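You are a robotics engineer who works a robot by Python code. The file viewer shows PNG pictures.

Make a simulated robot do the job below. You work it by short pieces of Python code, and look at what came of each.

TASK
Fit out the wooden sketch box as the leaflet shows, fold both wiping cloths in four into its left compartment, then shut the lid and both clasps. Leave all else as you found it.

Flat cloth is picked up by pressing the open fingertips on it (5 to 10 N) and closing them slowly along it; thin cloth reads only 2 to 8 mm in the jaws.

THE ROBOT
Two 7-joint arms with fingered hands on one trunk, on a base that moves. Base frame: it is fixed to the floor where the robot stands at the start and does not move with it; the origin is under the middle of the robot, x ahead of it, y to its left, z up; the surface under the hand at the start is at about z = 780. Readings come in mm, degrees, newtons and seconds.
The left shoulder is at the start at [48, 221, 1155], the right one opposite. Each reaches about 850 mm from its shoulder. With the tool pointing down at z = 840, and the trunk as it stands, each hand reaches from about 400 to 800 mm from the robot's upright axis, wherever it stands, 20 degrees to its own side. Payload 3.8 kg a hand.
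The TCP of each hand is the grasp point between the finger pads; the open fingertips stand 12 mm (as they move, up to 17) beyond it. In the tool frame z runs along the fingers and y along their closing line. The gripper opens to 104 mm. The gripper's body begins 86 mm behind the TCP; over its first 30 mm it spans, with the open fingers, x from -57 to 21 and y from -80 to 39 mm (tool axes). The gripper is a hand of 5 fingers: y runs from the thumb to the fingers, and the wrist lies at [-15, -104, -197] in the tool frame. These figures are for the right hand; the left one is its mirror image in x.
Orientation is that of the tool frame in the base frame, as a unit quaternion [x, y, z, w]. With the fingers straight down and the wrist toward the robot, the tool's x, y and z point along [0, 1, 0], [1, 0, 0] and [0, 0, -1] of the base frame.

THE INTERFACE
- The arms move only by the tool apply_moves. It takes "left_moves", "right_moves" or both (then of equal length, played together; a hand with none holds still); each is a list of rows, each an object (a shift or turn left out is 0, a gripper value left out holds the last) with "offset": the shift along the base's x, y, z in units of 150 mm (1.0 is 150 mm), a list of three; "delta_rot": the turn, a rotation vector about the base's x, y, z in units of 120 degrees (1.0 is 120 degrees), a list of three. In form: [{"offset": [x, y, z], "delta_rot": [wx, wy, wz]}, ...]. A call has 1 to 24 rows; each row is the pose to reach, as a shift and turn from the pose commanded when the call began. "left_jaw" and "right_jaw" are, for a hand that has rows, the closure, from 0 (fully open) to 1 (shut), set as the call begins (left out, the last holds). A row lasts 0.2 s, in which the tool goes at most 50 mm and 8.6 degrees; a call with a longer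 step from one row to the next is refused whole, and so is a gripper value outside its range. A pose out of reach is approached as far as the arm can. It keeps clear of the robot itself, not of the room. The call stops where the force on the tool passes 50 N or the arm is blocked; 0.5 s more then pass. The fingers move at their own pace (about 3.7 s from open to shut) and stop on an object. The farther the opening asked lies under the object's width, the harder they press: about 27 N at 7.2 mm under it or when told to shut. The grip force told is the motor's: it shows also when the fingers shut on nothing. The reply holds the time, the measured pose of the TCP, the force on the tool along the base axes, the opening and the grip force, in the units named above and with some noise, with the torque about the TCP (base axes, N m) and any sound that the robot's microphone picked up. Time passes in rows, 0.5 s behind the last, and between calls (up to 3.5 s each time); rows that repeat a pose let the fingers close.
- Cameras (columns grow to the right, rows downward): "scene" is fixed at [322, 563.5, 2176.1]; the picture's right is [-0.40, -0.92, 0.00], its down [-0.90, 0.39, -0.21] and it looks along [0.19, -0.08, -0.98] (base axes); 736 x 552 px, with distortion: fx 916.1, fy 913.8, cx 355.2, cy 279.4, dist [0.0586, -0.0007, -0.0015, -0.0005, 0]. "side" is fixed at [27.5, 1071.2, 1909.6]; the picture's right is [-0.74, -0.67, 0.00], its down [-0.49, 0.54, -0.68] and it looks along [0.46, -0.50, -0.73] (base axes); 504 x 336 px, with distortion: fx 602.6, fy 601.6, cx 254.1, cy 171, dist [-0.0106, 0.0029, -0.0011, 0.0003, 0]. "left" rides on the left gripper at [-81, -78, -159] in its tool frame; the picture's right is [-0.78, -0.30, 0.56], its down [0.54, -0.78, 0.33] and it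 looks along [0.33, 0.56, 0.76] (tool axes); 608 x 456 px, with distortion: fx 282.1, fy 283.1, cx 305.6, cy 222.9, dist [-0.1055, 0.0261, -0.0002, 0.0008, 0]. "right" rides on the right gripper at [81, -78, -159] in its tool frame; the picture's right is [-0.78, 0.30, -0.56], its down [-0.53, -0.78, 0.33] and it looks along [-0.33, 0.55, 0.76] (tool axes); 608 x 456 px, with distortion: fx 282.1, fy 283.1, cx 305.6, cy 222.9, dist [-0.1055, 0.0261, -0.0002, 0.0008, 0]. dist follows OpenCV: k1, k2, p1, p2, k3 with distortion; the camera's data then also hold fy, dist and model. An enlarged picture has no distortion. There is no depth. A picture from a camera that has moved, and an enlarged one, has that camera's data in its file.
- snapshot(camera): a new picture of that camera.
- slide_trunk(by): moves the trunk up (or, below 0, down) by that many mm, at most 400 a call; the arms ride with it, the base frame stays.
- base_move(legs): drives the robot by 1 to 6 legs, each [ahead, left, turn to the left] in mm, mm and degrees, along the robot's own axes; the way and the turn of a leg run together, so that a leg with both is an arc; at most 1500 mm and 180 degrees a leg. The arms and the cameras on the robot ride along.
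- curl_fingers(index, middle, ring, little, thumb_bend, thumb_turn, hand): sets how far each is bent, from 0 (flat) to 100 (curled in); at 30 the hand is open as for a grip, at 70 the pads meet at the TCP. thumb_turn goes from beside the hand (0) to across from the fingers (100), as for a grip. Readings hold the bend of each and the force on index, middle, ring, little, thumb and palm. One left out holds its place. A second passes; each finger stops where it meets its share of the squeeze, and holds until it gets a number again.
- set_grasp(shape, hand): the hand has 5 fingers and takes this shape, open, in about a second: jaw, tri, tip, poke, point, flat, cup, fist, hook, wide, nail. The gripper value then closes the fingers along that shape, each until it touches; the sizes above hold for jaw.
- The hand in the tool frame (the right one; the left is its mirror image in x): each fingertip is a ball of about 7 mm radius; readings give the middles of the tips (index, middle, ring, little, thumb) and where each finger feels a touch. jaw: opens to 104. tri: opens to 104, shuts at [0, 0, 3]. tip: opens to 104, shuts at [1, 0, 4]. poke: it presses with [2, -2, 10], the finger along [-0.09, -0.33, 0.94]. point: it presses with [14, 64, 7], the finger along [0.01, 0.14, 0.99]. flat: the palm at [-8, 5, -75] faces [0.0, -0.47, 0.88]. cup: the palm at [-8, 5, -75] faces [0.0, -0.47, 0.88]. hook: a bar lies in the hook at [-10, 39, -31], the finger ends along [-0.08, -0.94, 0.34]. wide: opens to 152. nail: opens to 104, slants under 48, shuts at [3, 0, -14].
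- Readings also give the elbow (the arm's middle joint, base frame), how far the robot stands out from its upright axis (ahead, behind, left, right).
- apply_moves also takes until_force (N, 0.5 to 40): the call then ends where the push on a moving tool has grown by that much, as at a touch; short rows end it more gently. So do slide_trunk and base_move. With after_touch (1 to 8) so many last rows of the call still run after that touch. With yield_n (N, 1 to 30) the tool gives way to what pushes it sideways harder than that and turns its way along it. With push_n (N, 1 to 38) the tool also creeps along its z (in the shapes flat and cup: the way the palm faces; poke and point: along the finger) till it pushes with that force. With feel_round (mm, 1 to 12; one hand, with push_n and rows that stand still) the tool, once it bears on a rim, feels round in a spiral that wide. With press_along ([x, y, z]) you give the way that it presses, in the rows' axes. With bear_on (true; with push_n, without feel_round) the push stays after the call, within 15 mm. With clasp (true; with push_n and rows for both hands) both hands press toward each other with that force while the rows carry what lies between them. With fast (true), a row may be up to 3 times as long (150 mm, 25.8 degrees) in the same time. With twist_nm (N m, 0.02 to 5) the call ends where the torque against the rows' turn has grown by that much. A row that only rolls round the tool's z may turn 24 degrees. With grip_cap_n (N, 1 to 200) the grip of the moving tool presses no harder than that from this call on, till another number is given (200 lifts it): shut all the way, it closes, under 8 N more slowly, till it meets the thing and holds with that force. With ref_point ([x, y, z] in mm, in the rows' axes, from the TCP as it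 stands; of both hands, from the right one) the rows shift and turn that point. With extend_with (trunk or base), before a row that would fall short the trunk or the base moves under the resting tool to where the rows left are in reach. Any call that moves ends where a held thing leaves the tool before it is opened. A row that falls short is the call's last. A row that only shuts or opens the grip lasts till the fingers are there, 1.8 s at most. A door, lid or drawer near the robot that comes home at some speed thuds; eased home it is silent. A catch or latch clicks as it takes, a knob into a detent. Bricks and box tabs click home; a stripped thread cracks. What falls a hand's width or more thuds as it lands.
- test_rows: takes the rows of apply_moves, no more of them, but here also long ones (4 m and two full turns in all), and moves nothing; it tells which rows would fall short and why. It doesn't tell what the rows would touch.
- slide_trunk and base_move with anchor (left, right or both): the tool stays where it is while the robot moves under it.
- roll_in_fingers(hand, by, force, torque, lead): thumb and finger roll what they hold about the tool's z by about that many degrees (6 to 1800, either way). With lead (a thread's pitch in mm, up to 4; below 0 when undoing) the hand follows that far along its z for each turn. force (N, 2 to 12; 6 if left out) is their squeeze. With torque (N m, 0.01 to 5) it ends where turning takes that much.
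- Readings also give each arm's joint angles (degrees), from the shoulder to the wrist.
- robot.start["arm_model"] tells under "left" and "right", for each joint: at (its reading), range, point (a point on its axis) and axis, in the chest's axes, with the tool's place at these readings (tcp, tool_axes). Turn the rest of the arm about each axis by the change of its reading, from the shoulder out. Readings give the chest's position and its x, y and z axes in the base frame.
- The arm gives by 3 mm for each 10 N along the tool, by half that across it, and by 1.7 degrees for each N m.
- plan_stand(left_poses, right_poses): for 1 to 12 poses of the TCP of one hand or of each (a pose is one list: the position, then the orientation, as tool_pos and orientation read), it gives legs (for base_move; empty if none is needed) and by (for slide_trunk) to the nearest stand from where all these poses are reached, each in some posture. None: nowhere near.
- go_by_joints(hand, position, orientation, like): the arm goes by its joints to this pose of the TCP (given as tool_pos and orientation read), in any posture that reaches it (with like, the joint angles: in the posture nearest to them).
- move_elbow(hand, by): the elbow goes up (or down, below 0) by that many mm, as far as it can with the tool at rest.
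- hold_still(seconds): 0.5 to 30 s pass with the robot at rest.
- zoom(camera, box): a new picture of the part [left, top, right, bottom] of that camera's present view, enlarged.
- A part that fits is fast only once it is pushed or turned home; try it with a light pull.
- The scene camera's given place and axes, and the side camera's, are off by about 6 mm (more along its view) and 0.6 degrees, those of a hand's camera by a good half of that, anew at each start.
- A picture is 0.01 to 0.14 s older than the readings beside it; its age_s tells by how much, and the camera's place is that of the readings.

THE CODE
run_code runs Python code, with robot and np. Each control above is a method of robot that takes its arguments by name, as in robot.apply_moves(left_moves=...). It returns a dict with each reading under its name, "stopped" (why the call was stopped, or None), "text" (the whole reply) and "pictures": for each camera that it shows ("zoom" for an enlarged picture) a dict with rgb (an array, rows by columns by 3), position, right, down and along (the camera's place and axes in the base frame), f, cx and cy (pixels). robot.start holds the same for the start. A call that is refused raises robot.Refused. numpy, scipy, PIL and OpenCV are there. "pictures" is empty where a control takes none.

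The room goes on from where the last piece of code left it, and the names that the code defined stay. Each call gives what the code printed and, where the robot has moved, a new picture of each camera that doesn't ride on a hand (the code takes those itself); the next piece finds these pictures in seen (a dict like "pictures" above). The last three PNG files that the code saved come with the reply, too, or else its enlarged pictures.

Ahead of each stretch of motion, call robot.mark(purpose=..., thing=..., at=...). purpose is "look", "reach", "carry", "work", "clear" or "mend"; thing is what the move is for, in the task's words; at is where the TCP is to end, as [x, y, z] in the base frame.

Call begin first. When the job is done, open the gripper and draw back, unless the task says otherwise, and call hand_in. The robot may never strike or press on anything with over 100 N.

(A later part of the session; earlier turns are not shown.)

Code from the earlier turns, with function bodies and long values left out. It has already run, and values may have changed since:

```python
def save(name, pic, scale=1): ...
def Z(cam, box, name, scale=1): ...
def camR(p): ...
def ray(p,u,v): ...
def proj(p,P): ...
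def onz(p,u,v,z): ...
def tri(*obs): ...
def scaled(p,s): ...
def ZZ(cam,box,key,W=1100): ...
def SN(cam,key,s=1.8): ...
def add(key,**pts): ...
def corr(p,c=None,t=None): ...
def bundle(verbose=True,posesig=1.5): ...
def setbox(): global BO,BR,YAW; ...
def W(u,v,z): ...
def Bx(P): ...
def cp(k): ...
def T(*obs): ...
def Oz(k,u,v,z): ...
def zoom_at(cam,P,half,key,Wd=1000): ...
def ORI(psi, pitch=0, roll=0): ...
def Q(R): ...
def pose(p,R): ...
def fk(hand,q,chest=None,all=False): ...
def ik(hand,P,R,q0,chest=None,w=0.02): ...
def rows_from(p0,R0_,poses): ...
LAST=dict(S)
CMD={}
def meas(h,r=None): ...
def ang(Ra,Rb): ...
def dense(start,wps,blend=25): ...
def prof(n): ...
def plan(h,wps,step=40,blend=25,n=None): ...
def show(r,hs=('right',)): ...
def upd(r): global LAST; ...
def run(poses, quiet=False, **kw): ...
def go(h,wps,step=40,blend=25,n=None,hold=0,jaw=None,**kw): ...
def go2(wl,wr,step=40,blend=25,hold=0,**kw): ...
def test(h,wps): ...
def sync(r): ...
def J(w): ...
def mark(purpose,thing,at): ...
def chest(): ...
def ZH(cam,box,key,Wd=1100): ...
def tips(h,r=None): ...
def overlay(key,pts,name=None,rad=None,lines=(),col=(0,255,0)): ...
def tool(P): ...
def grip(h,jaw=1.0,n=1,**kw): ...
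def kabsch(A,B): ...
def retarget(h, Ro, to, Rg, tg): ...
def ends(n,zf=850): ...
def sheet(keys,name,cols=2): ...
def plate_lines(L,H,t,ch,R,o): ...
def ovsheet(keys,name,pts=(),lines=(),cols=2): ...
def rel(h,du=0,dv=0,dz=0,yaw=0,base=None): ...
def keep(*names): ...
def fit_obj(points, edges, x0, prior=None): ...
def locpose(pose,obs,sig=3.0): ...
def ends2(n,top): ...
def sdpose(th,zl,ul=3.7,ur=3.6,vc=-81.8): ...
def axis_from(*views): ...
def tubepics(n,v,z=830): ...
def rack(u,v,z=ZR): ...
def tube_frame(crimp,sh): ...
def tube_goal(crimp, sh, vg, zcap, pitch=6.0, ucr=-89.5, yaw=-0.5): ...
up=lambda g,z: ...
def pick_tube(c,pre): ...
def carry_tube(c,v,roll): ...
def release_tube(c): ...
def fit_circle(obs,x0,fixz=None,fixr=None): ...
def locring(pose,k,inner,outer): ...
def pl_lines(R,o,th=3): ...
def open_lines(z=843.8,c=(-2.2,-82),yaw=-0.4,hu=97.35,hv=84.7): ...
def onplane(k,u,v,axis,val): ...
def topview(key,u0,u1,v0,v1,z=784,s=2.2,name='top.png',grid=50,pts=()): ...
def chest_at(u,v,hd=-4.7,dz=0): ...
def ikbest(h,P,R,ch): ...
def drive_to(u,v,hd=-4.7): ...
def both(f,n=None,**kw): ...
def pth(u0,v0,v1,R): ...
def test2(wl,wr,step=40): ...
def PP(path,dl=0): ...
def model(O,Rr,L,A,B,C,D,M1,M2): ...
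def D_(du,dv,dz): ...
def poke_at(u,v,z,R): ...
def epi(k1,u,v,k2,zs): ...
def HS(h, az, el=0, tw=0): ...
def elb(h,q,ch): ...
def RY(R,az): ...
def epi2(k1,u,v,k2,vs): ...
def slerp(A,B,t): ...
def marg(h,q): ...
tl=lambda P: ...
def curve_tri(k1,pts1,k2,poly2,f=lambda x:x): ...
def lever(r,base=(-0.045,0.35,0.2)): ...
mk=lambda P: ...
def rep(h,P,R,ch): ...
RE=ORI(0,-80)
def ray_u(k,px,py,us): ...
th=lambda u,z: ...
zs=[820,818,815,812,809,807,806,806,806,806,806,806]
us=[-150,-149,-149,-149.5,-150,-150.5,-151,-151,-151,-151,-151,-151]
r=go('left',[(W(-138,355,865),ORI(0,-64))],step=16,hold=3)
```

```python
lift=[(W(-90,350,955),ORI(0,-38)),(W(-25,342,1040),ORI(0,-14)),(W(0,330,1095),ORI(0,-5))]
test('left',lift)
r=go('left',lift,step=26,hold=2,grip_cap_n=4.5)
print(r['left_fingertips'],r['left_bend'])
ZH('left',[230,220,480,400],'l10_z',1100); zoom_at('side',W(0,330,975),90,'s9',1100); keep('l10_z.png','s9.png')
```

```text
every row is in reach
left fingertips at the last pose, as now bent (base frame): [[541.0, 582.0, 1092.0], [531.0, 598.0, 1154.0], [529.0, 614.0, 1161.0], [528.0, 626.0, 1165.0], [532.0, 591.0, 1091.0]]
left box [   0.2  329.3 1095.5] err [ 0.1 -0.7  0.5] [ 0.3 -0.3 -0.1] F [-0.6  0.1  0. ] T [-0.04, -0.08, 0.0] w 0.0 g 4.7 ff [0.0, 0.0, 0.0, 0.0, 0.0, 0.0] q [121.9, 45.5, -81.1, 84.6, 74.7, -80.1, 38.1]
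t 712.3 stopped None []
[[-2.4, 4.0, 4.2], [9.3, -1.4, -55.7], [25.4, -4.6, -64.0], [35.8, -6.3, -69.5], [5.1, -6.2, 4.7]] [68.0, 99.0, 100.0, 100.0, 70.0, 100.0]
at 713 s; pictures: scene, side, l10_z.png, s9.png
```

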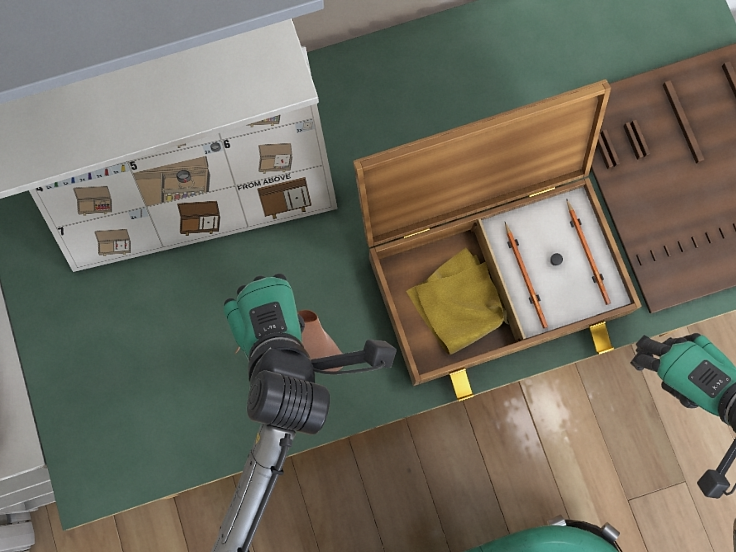

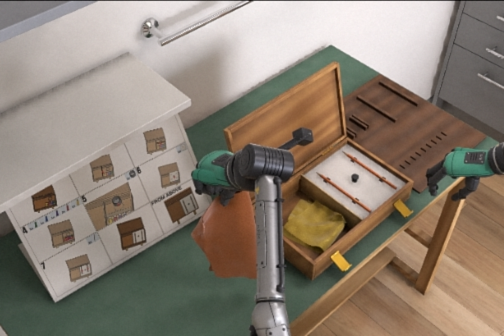

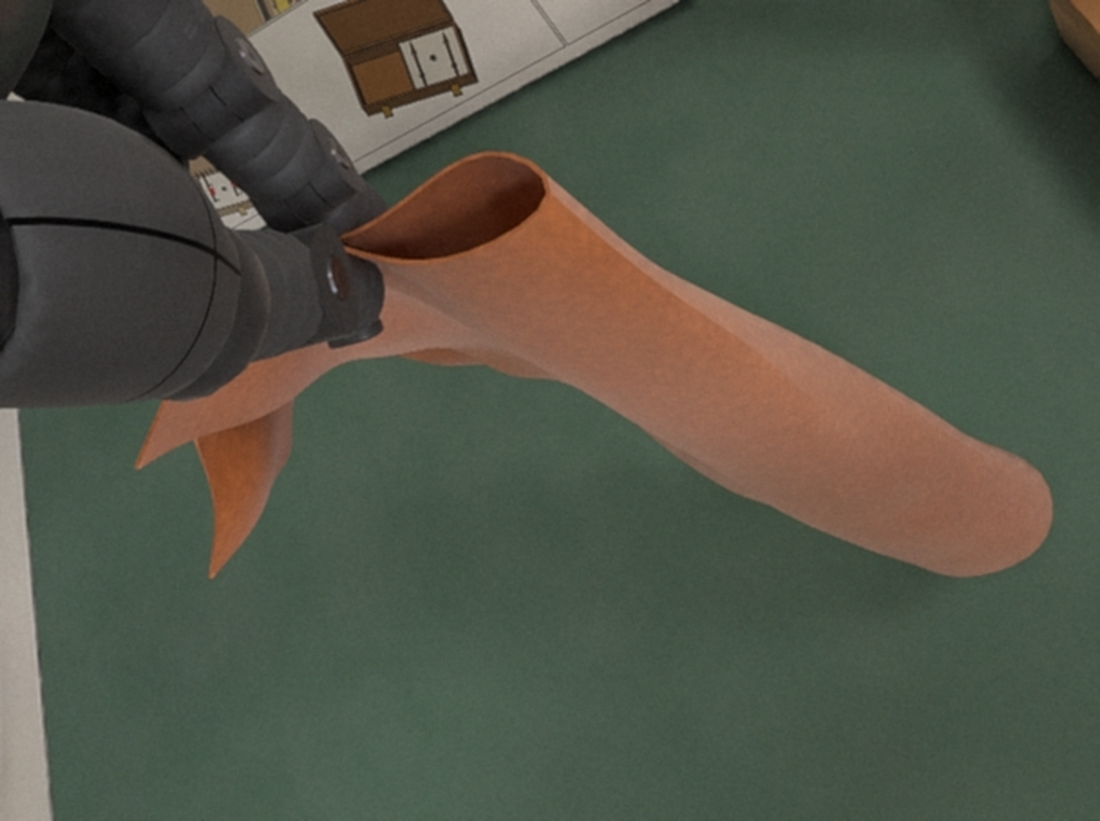

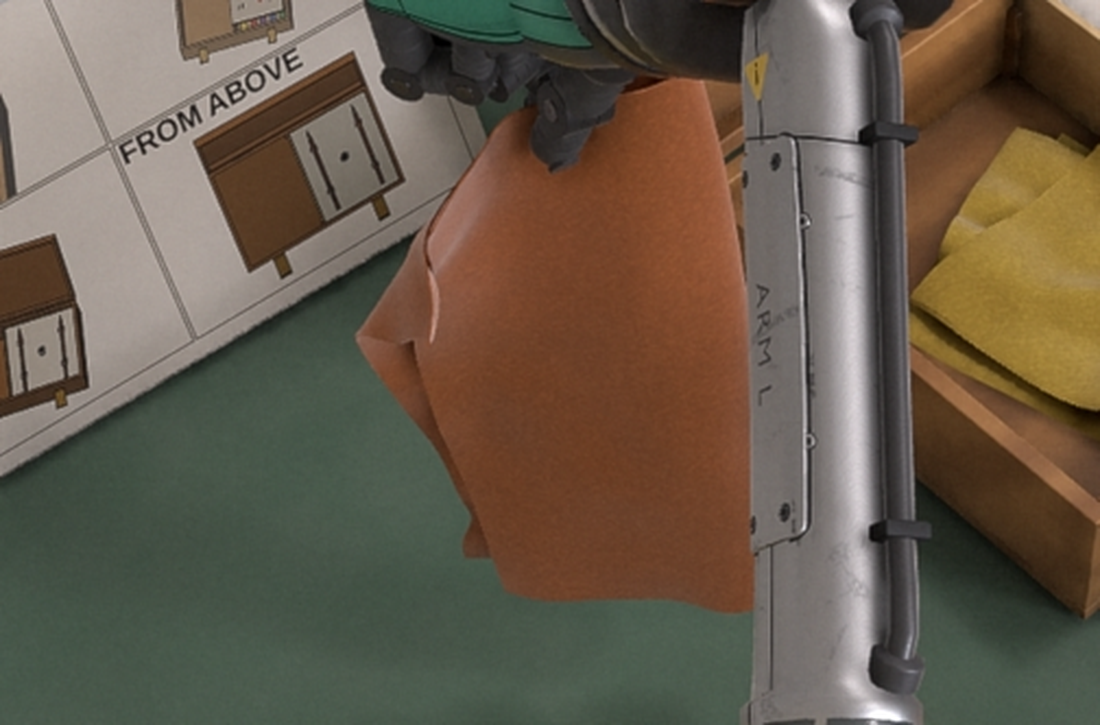

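```python
P0=Bx(meas('left',LAST)[0])
zoom_at('scene',W(0,330,960),70,'c9',1000)
for nm,a,b in [('top crease',(548,185),(700,80)),('top cornerA',(210,578),(432,343)),('top cornerB',(138,468),(357,337)),('top cornerA2',(210,578),(357,337)),('top cornerB2',(138,468),(432,343))]:
    P,e=T(('l10_z',*a),('s9',*b)); print(nm,(P-P0).round(0),e)
for z in (850,862): print(z,(Oz('l10_z',1045,490,z)-P0).round(0),(Oz('l10_z',960,575,z)-P0).round(0),(Oz('s9',465,555,z)-P0).round(0),(Oz('s9',510,595,z)-P0).round(0),(Oz('s9',745,610,z)-P0).round(0))
for b in [(-644.5,109.3),(-585,60)]:
    ch=chest_at(*b,-3.8,0)
    print(b,[(round(e),round(q[3])) for q,e in [ikbest('left',W(85,87,1040),ORI(36,-5),ch),ikbest('left',W(60,87,830),ORI(36,-5),ch),ikbest('left',W(30,87,870),ORI(36,8),ch),ikbest('right',W(167,0,1035),ORI(0,-10),ch),ikbest('right',W(-100,0,865),ORI(0,-70),ch)]])
keep('c9.png')
```

```text
top crease [-20. -42.   6.] [4.3, 4.3]
top cornerA [-26.  63. -31.] [4.2, 4.2]
top cornerB [ -3.  76. -34.] [0.1, 0.1]
top cornerA2 [-15.  74. -39.] [12.9, 12.9]
top cornerB2 [-16.  64. -25.] [8.0, 8.0]
850 [ -37.  -63. -245.] [ -49.  -31. -245.] [  34.   19. -245.] [  10.   18. -245.] [ -50.  -36. -245.]
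862 [ -39.  -63. -233.] [ -50.  -33. -233.] [  27.   24. -233.] [   4.   23. -233.] [ -55.  -31. -233.]
(-644.5, 109.3) [(12, 11), (0, 41), (0, 32), (0, 22), (0, 121)]
(-585, 60) [(0, 60), (0, 76), (0, 72), (0, 57), (0, 126)]
at 714 s; pictures: c9.png
```

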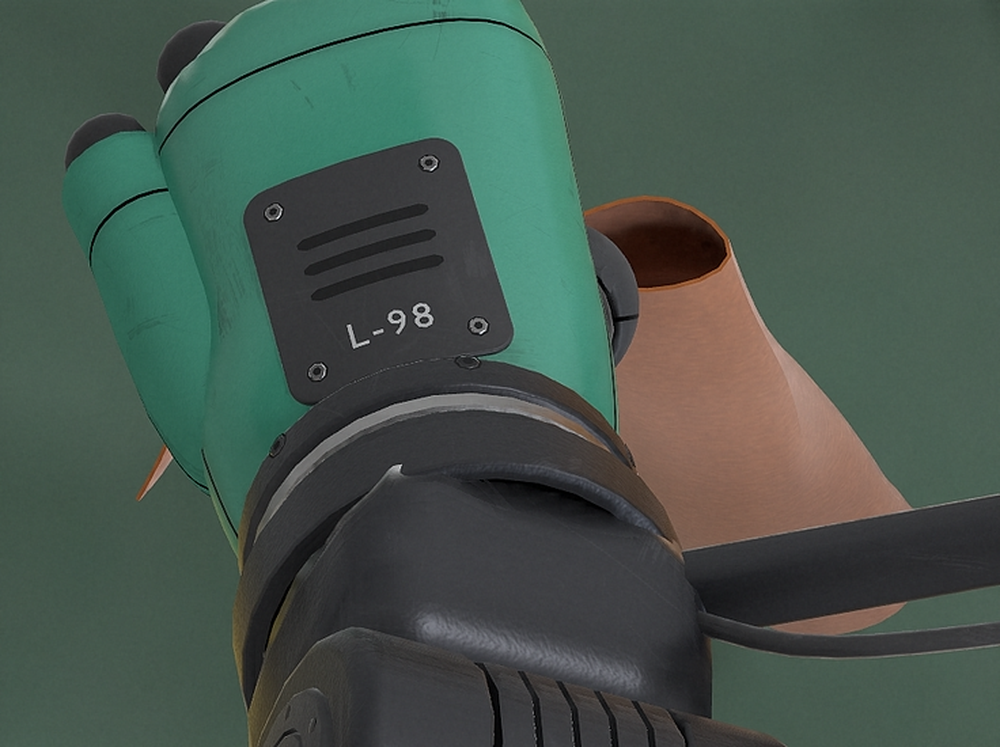

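```python
mark('carry','orange wiping cloth',W(78,101,1090))
r=drive_to(-585,60,-4.0)
wp=[(W(65,190,1118),ORI(20,-5)),(W(72,103,1112),ORI(36,-5))]
test('left',wp)
r=go('left',wp,step=18,hold=3)
print(r['left_fingertips'])
ZH('left',[230,220,480,400],'l10_z',1000); zoom_at('side',W(60,100,980),85,'s9',1100); zoom_at('scene',W(60,100,950),85,'c9',900); keep('l10_z.png','s9.png','c9.png')
```

```text
leg [ 58.8 -49.7  -0.3]
base [-587.6   60.6    0. ] -3.8 None
left box [  58.9  278.2 1096.1] err [0. 0. 0.] [0. 0. 0.] F [-0.8  0.1  0.2] T [-0.05, -0.07, -0.01] w 0.0 g 4.5 ff [0.0, 0.0, 0.0, 0.1, 0.0, 0.0] q [121.9, 45.5, -81.0, 84.5, 74.8, -80.2, 38.1]
right box [-149.4 -180.7  915.6] err [0. 0. 0.] [0. 0. 0.] F [ 0.1 -0.3  0. ] T [0.03, 0.03, 0.02] w 32.0 g 0.1 ff [0.1, 0.0, 0.0, 0.0, 0.0, 0.0] q [23.3, 19.8, 16.2, 143.4, -137.8, 107.9, 172.4]
t 716.2 stopped None []
every row is in reach
left fingertips at the last pose, as now bent (base frame): [[595.0, 356.0, 1108.0], [579.0, 363.0, 1167.0], [567.0, 375.0, 1174.0], [561.0, 384.0, 1178.0], [582.0, 356.0, 1107.0]]
left box [  72.3  102.4 1111.8] err [ 0.3 -0.7 -0.2] [-0.  -0.   0.1] F [-0.8  0.2  0.3] T [-0.07, -0.06, -0.05] w 0.0 g 4.3 ff [0.0, 0.0, 0.0, 0.0, 0.0, 0.0] q [126.7, 5.9, -86.0, 56.3, 64.6, -100.5, 79.5]
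t 719.6 stopped None []
[[-2.4, 4.0, 4.2], [9.3, -1.4, -55.7], [25.4, -4.6, -64.0], [35.8, -6.3, -69.5], [5.1, -6.2, 4.7]]
at 720 s; pictures: scene, side, l10_z.png, s9.png, c9.png
```

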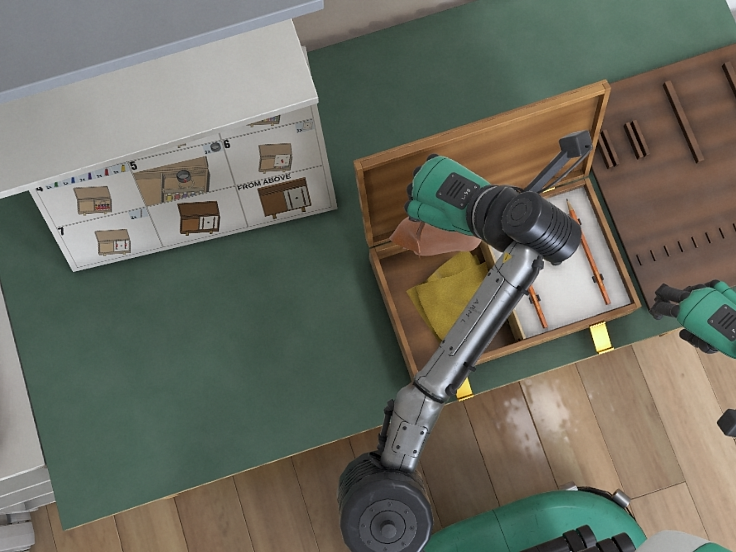

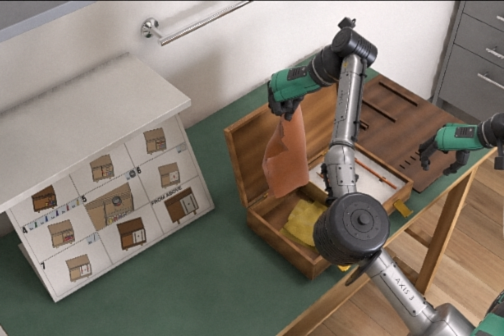

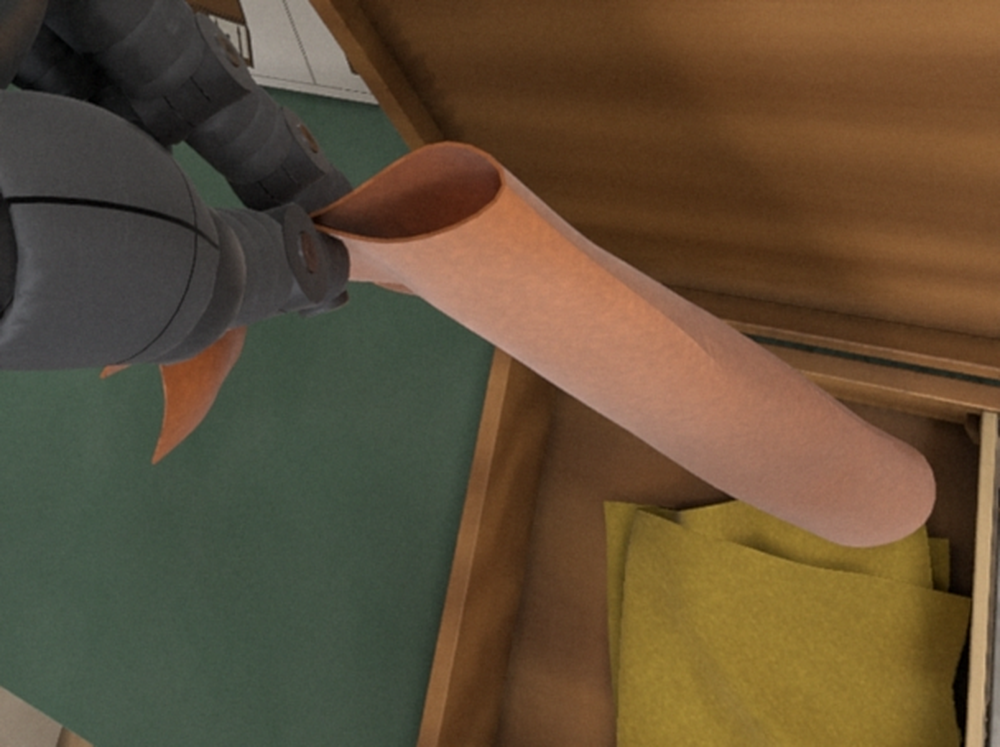

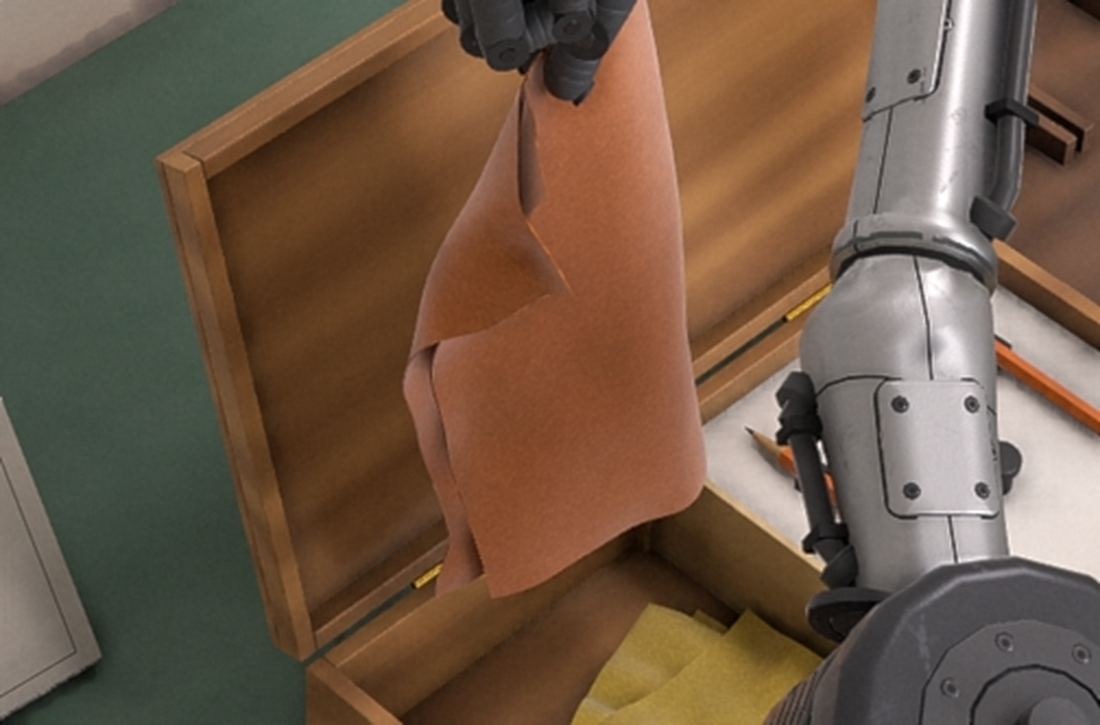

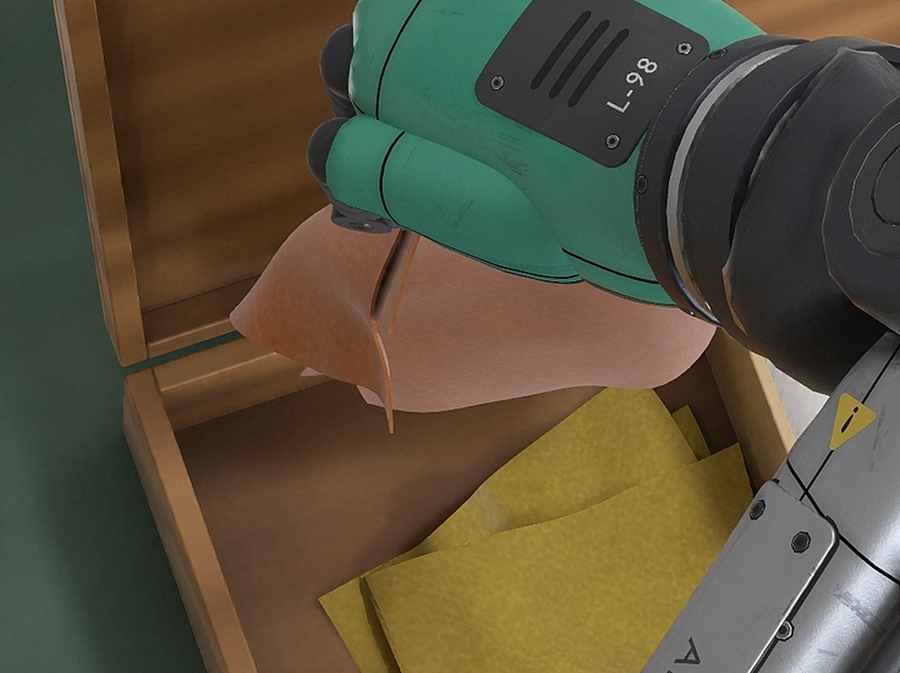

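```python
_=zoom_at('side',W(50,90,950),110,'s11')
_=zoom_at('scene',W(30,90,900),150,'c11')
_=SN('left','l11',1.8)
keep('s11.png','c11.png','l11.png')
print(Bx(CMD['left'][0]), Bx(meas('left')[0]))
```

```text
[  72.  103. 1112.] [  72.3  102.4 1111.8]
at 720 s; pictures: s11.png, c11.png, l11.png
```

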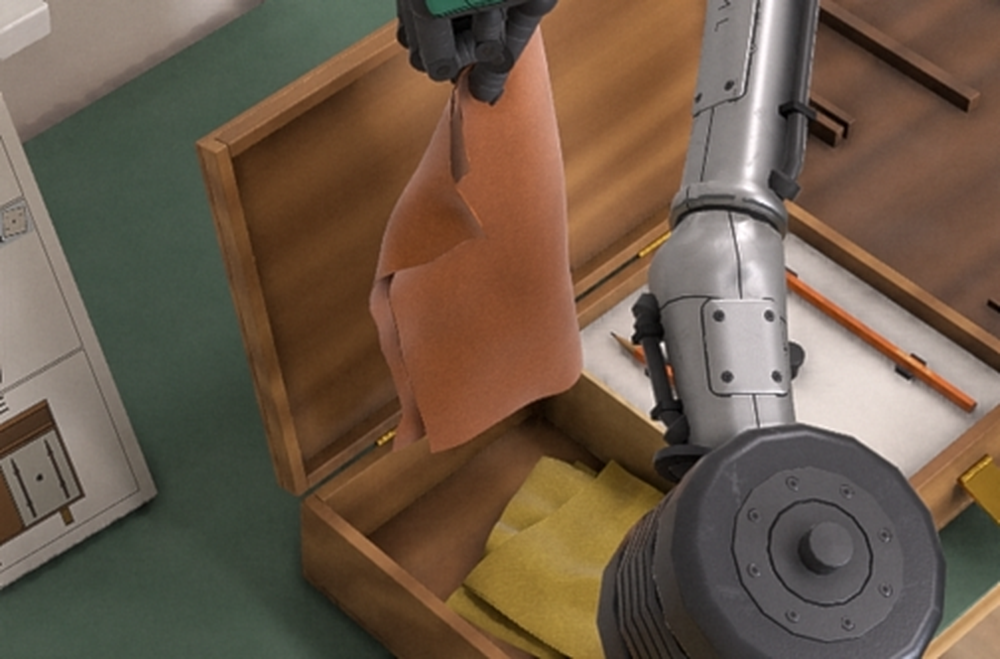

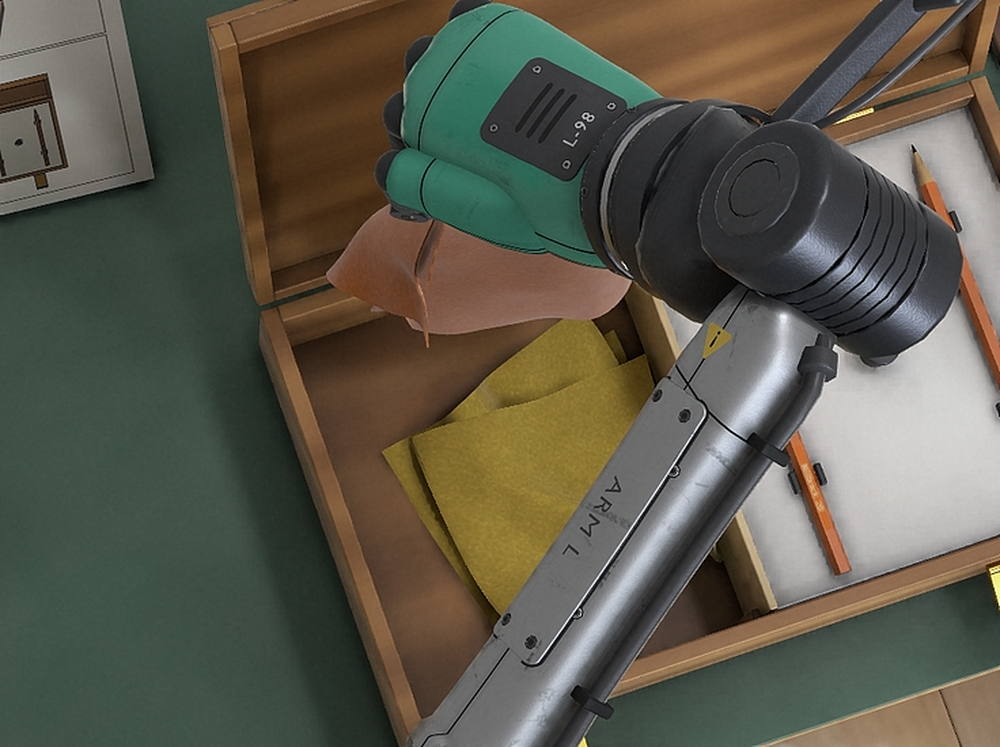

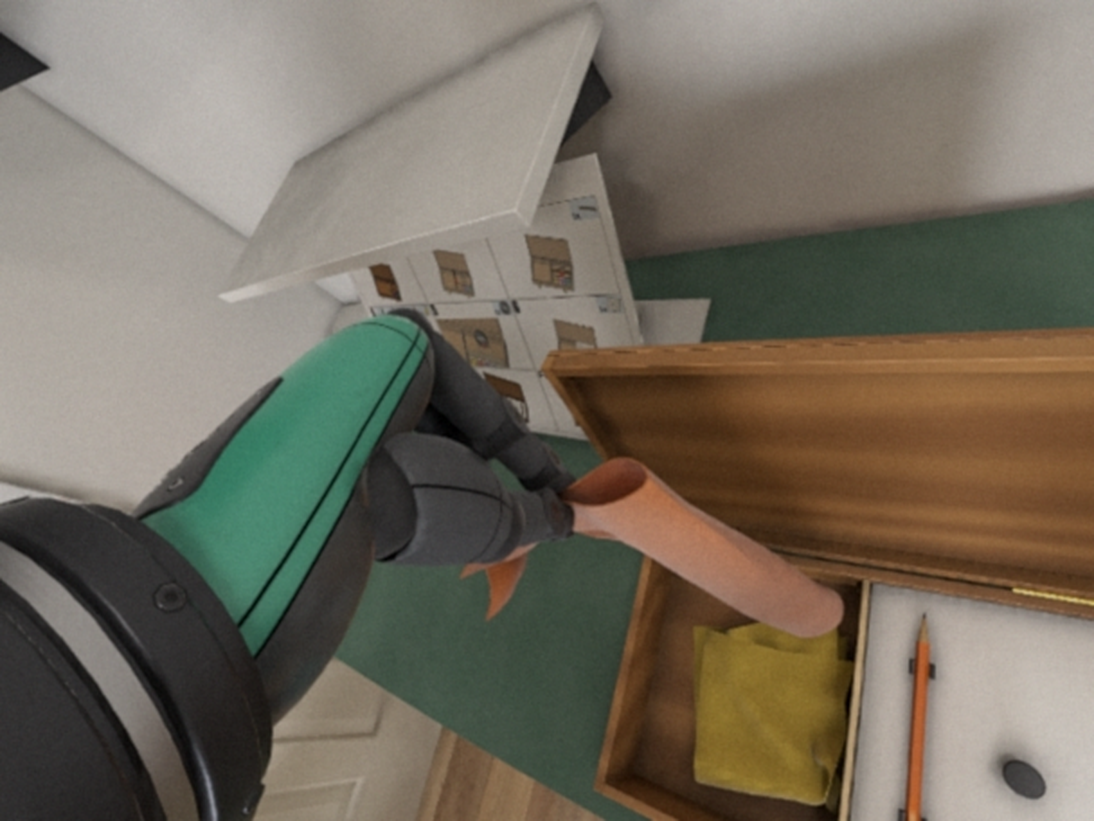

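```python
print('top corner',T(('s11',482,236),('c11',428,347),('l11',489,618)))
print('bottom corner near',T(('s11',432,454),('c11',378,316)), T(('s11',432,454),('c11',410,330)))
print('bottom corner far',T(('s11',392,452),('c11',327,277)),T(('s11',392,452),('c11',372,310)))
print('crease',T(('s11',580,375),('c11',630,285),('l11',842,612)))
print('bulge',T(('s11',371,295),('c11',327,277)))
print(T(('s9',436,596),('c9',301,375)),T(('s9',492,597),('c9',367,403)),T(('s9',700,490),('l10_z',935,490)))
_=zoom_at('scene',W(60,110,900),60,'c12')
_=zoom_at('side',W(60,110,900),45,'s12')
keep('c12.png','s12.png')
```

```text
top corner (array([  17.5,  142.3, 1074.9]), [1.1, 1.6, 0.6])
bottom corner near (array([ 72.6, 123.6, 868.7]), [8.2, 8.2]) (array([ 69.5, 116. , 862.9]), [0.6, 0.6])
bottom corner far (array([ 94.5, 136.1, 863.3]), [12.3, 12.3]) (array([ 84.2, 129.2, 862.4]), [0.0, 0.0])
crease (array([ 64.6,  15.9, 851.7]), [4.5, 4.8, 9.1])
bulge (array([  69.4,  160.2, 1010.9]), [0.0, 0.0])
(array([ 83.1, 130.1, 865.1]), [0.1, 0.1]) (array([ 69.7, 115.3, 863.9]), [0.2, 0.2]) (array([ 65.9,  16.8, 850.9]), [5.3, 5.3])
at 720 s; pictures: c12.png, s12.png
```

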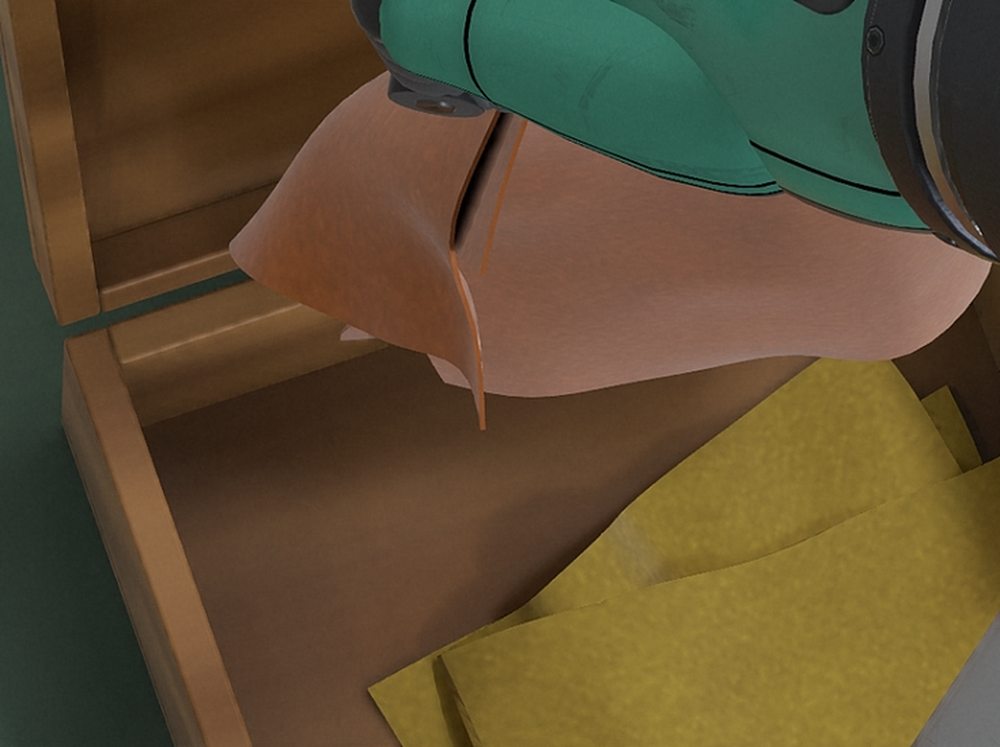

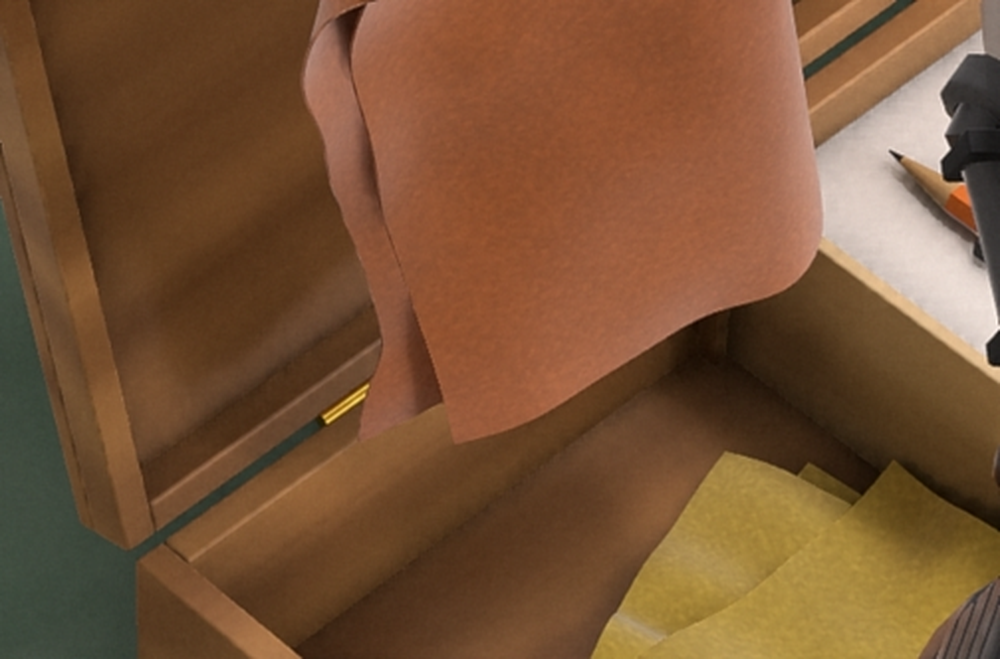

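```python
wps=[(W(79,115,1075),ORI(36,-5)),(W(79,115,1041),ORI(36,-5)),(W(20,109,1031),ORI(36,-9)),(W(-25,103,1009),ORI(35,-14)),(W(-40,99,976),ORI(33,-18)),(W(-32,96,942),ORI(30,-21))]
test('left',wps)
```

```text
every row is in reach
left fingertips at the last pose, as now bent (base frame): [[492.0, 357.0, 940.0], [461.0, 366.0, 992.0], [449.0, 379.0, 995.0], [442.0, 389.0, 998.0], [480.0, 358.0, 935.0]]
at 720 s; pictures: scene, side
```

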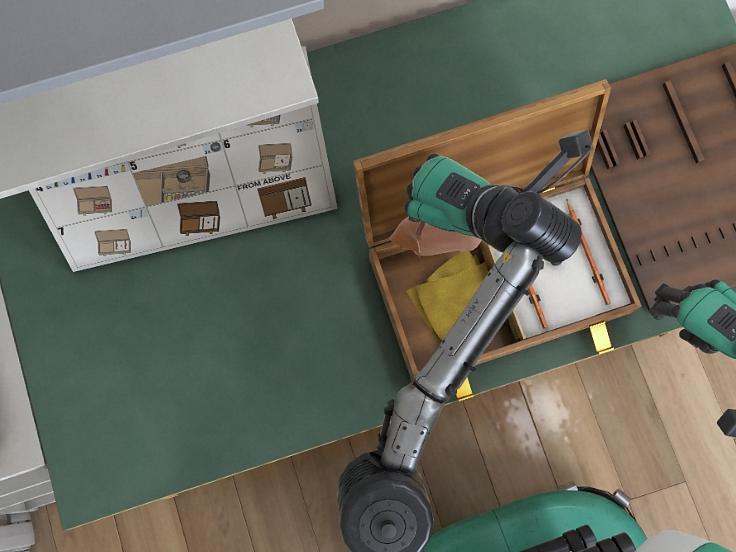

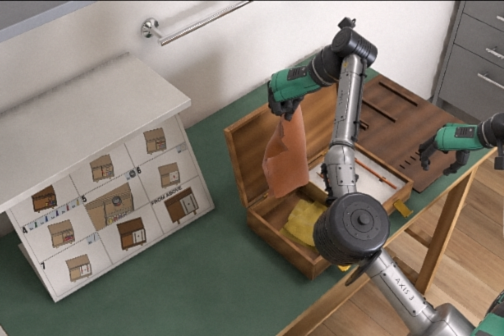

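```python
mark('work','orange wiping cloth: second fold into the left compartment',wps[-1][0])
r=go('left',wps,step=15,blend=15)
_=zoom_at('side',W(20,90,850),80,'s13')
_=zoom_at('scene',W(10,90,820),110,'c13')
_=SN('left','l13',1.8)
keep('s13.png','c13.png','l13.png')
```

```text
left box [-32.1  95.5 941.5] err [-0.1 -0.5 -0.5] [-0.2  0.3  0. ] F [-0.3  0.2  0.4] T [-0.06, 0.03, -0.04] w 0.0 g 4.4 ff [0.0, 0.0, 0.0, 0.1, 0.1, 0.0] q [116.1, 25.0, -98.6, 113.3, 46.3, -100.0, 118.7]
t 724.6 stopped None []
at 725 s; pictures: scene, side, s13.png, c13.png, l13.png
```

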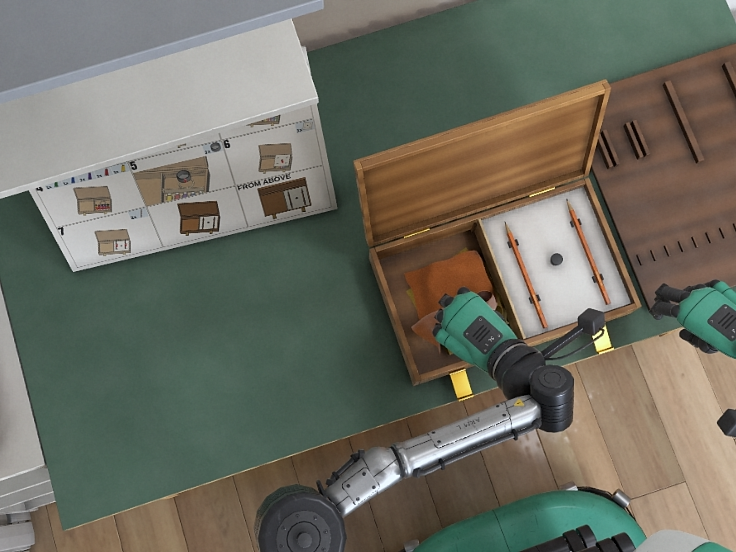

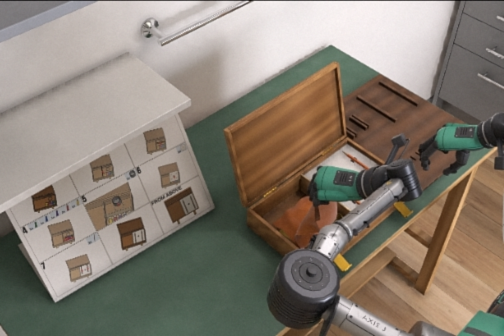

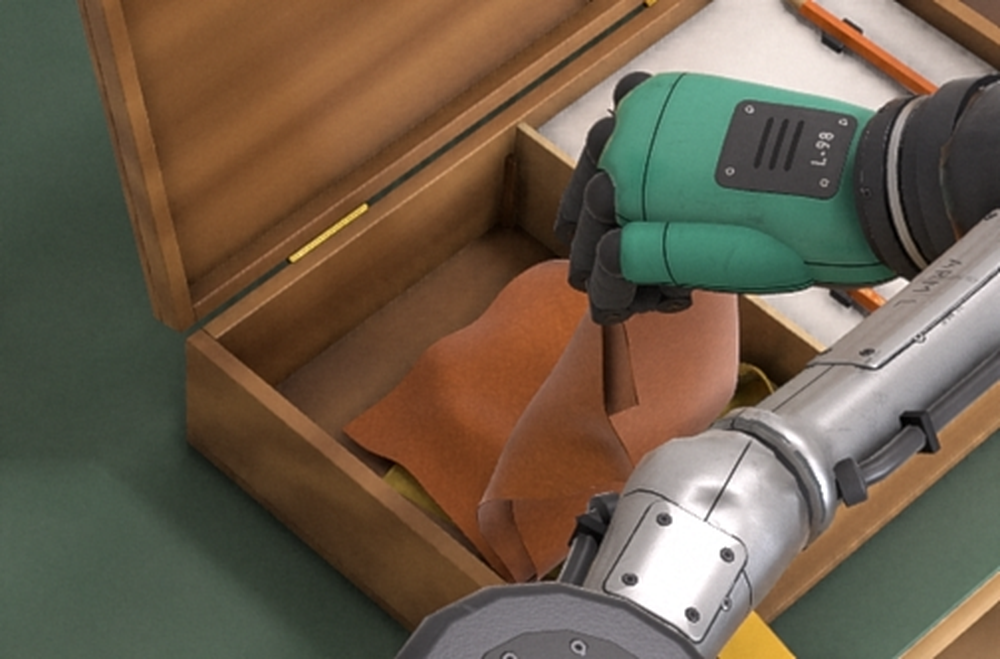

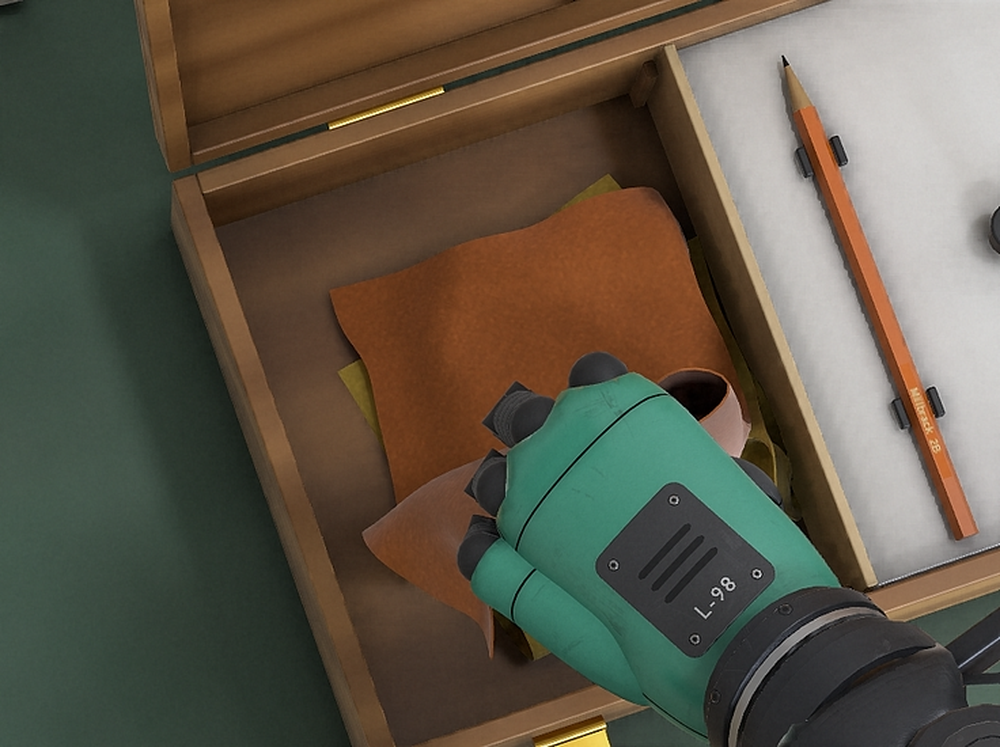

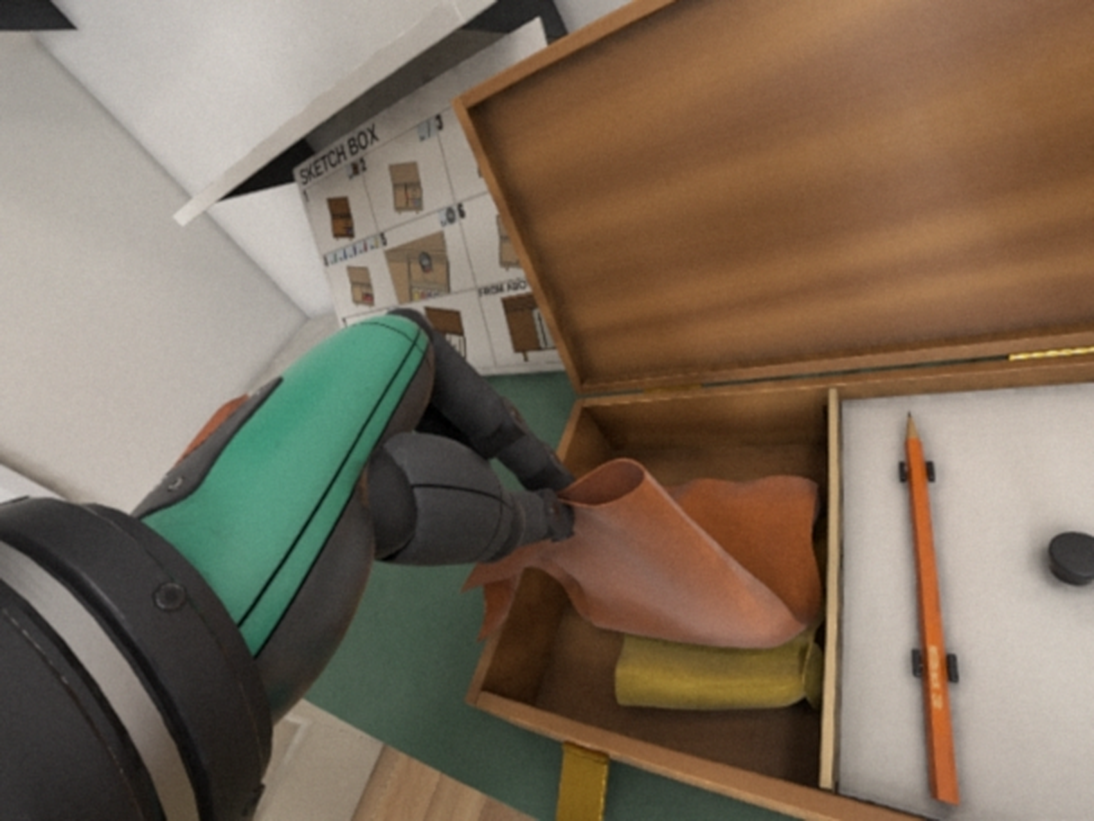

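```python
print('free corner',T(('s13',345,432),('c13',331,291)))
print('crease end',Oz('c13',660,190,808),Oz('l13',815,482,808),T(('c13',658,190),('l13',812,479)))
print('mid end',Oz('c13',500,234,805),T(('c13',455,247),('s13',432,345)))
print('flap corner',T(('c13',490,657),('l13',481,638)))
print('bulge',T(('c13',363,535),('s13',480,505)))
print('top crease',T(('c13',722,378),('l13',640,465)))
print('fold front',Oz('l13',600,625,825),Oz('l13',780,648,825))
print('yellow front',Oz('l13',620,705,800),Oz('l13',800,708,800))
_=topview('c13',-110,110,-10,180,z=805,s=4,name='top.png',grid=25)
keep('top.png')
```

```text
free corner (array([ 62.1, 130.9, 788.3]), [0.5, 0.5])
crease end [ 55.6  16.3 808. ] [ 61.1  21.5 808. ] (array([ 52.4,  20.6, 824.9]), [0.2, 0.2])
mid end [ 59.3  72.4 805. ] (array([ 58.6,  88.3, 808.3]), [0.8, 0.8])
flap corner (array([-82.8, 136.3, 899.9]), [1.7, 1.7])
bulge (array([-29.8, 155.8, 853.1]), [0.3, 0.3])
top crease (array([-33.8,  50.1, 963.2]), [0.8, 0.8])
fold front [-44.8 123.2 825. ] [-40.1  29.9 825. ]
yellow front [-77.9 111.7 800. ] [-59.   22.8 800. ]
at 725 s; pictures: top.png
```

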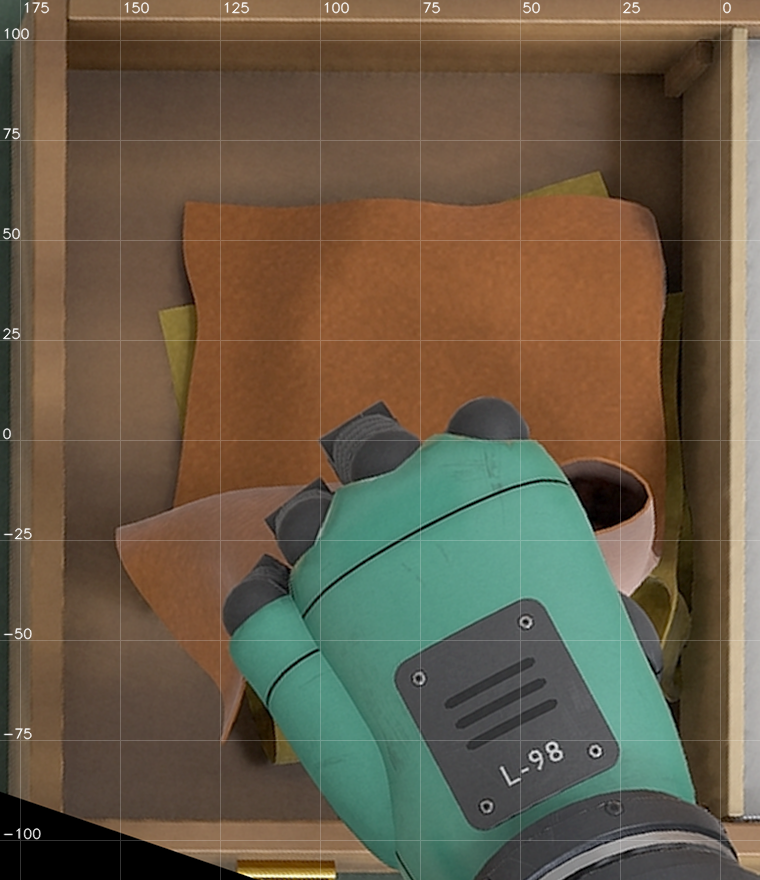

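```python
wps=[(W(-12,88,926),ORI(22,-17)),(W(18,76,892),ORI(10,-11)),(W(39,67,854),ORI(2,-7)),(W(43,65,832),ORI(0,-6))]
test('left',wps)
for P,R in wps: 
    try: print(ikbest('left',P,R,chest()))
    except Exception as e: print(e)
print([ (j['range']) for j in robot.start['arm_model']['left']['joints']] if 'joints' in robot.start['arm_model']['left'] else robot.start['arm_model']['left'])
```

```text
every row is in reach
left fingertips at the last pose, as now bent (base frame): [[561.0, 318.0, 828.0], [551.0, 330.0, 887.0], [549.0, 346.0, 895.0], [548.0, 357.0, 900.0], [552.0, 326.0, 827.0]]
(array([115.3,  25.1, -99.8, 108.9,  46.5, -91.6, 108.9]), np.float64(0.0022605377490263856))
(array([ 112.5,   24.3, -101.1,  100.4,   48.4,  -78.4,   93.7]), np.float64(0.006505890422095801))
(array([ 108.8,   22.5, -102.2,   92.5,   50.3,  -68.9,   83.1]), np.float64(0.01049642168468158))
(array([ 107. ,   21.7, -103.4,   90.2,   49.9,  -65.6,   81.3]), np.float64(0.011579987493021145))
{'at': [-13.25, 42.28, 53.33, 124.92, 63.13, -92.48, -6.33], 'range': [[-66.0, 170.0], [-23.0, 147.0], [-147.0, 147.0], [2.0, 144.0], [-164.0, 164.0], [-115.0, 115.0], [-172.0, 172.0]], 'point': [[39.7, 151.9, 0.2], [39.7, 221.0, 0.3], [24.9, 279.9, -62.8], [11.1, 435.0, -198.5], [89.7, 472.0, -132.7], [240.3, 494.6, 30.3], [279.0, 494.9, -8.7]], 'axis': [[0.0, -1.0, -0.0001], [0.9734, 0.0, -0.2291], [0.1695, -0.6729, 0.7201], [0.6888, -0.4417, -0.5749], [-0.675, -0.1013, -0.7309], [0.0753, -0.9948, 0.0684], [-0.7041, -0.0045, 0.71]], 'slides': [False, False, False, False, False, False, False], 'tcp': [370.4, 480.9, -151.2], 'tool_axes': [[0.003, 1.0, 0.0093], [0.9908, -0.0042, 0.135], [0.135, 0.0088, -0.9908]]}
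at 725 s; pictures: scene, side
```

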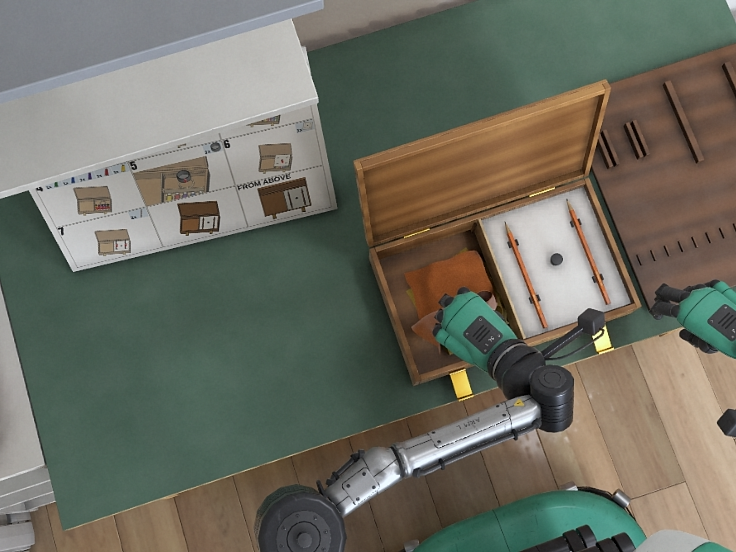

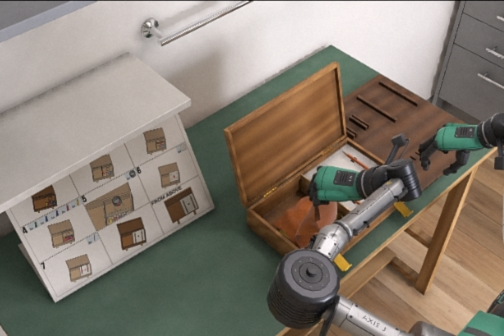

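```python
mark('work','orange wiping cloth: second fold into the left compartment',wps[-1][0])
r=go('left',wps,step=13,blend=15)
_=zoom_at('side',W(20,90,850),70,'s14')
_=zoom_at('scene',W(10,90,820),100,'c14')
_=SN('left','l14',1.8)
keep('s14.png','c14.png','l14.png')
```

```text
left box [ 44.1  65.  832.1] err [ 1.1 -0.1  0.1] [ 0.2 -0.   0.1] F [-0.5  0.   0.7] T [-0.02, -0.01, 0.01] w 0.0 g 4.3 ff [0.1, 0.1, 0.0, 0.1, 0.0, 0.0] q [107.5, 21.4, -103.8, 90.0, 50.2, -65.7, 81.5]
t 728.5 stopped None []
at 729 s; pictures: scene, side, s14.png, c14.png, l14.png
```

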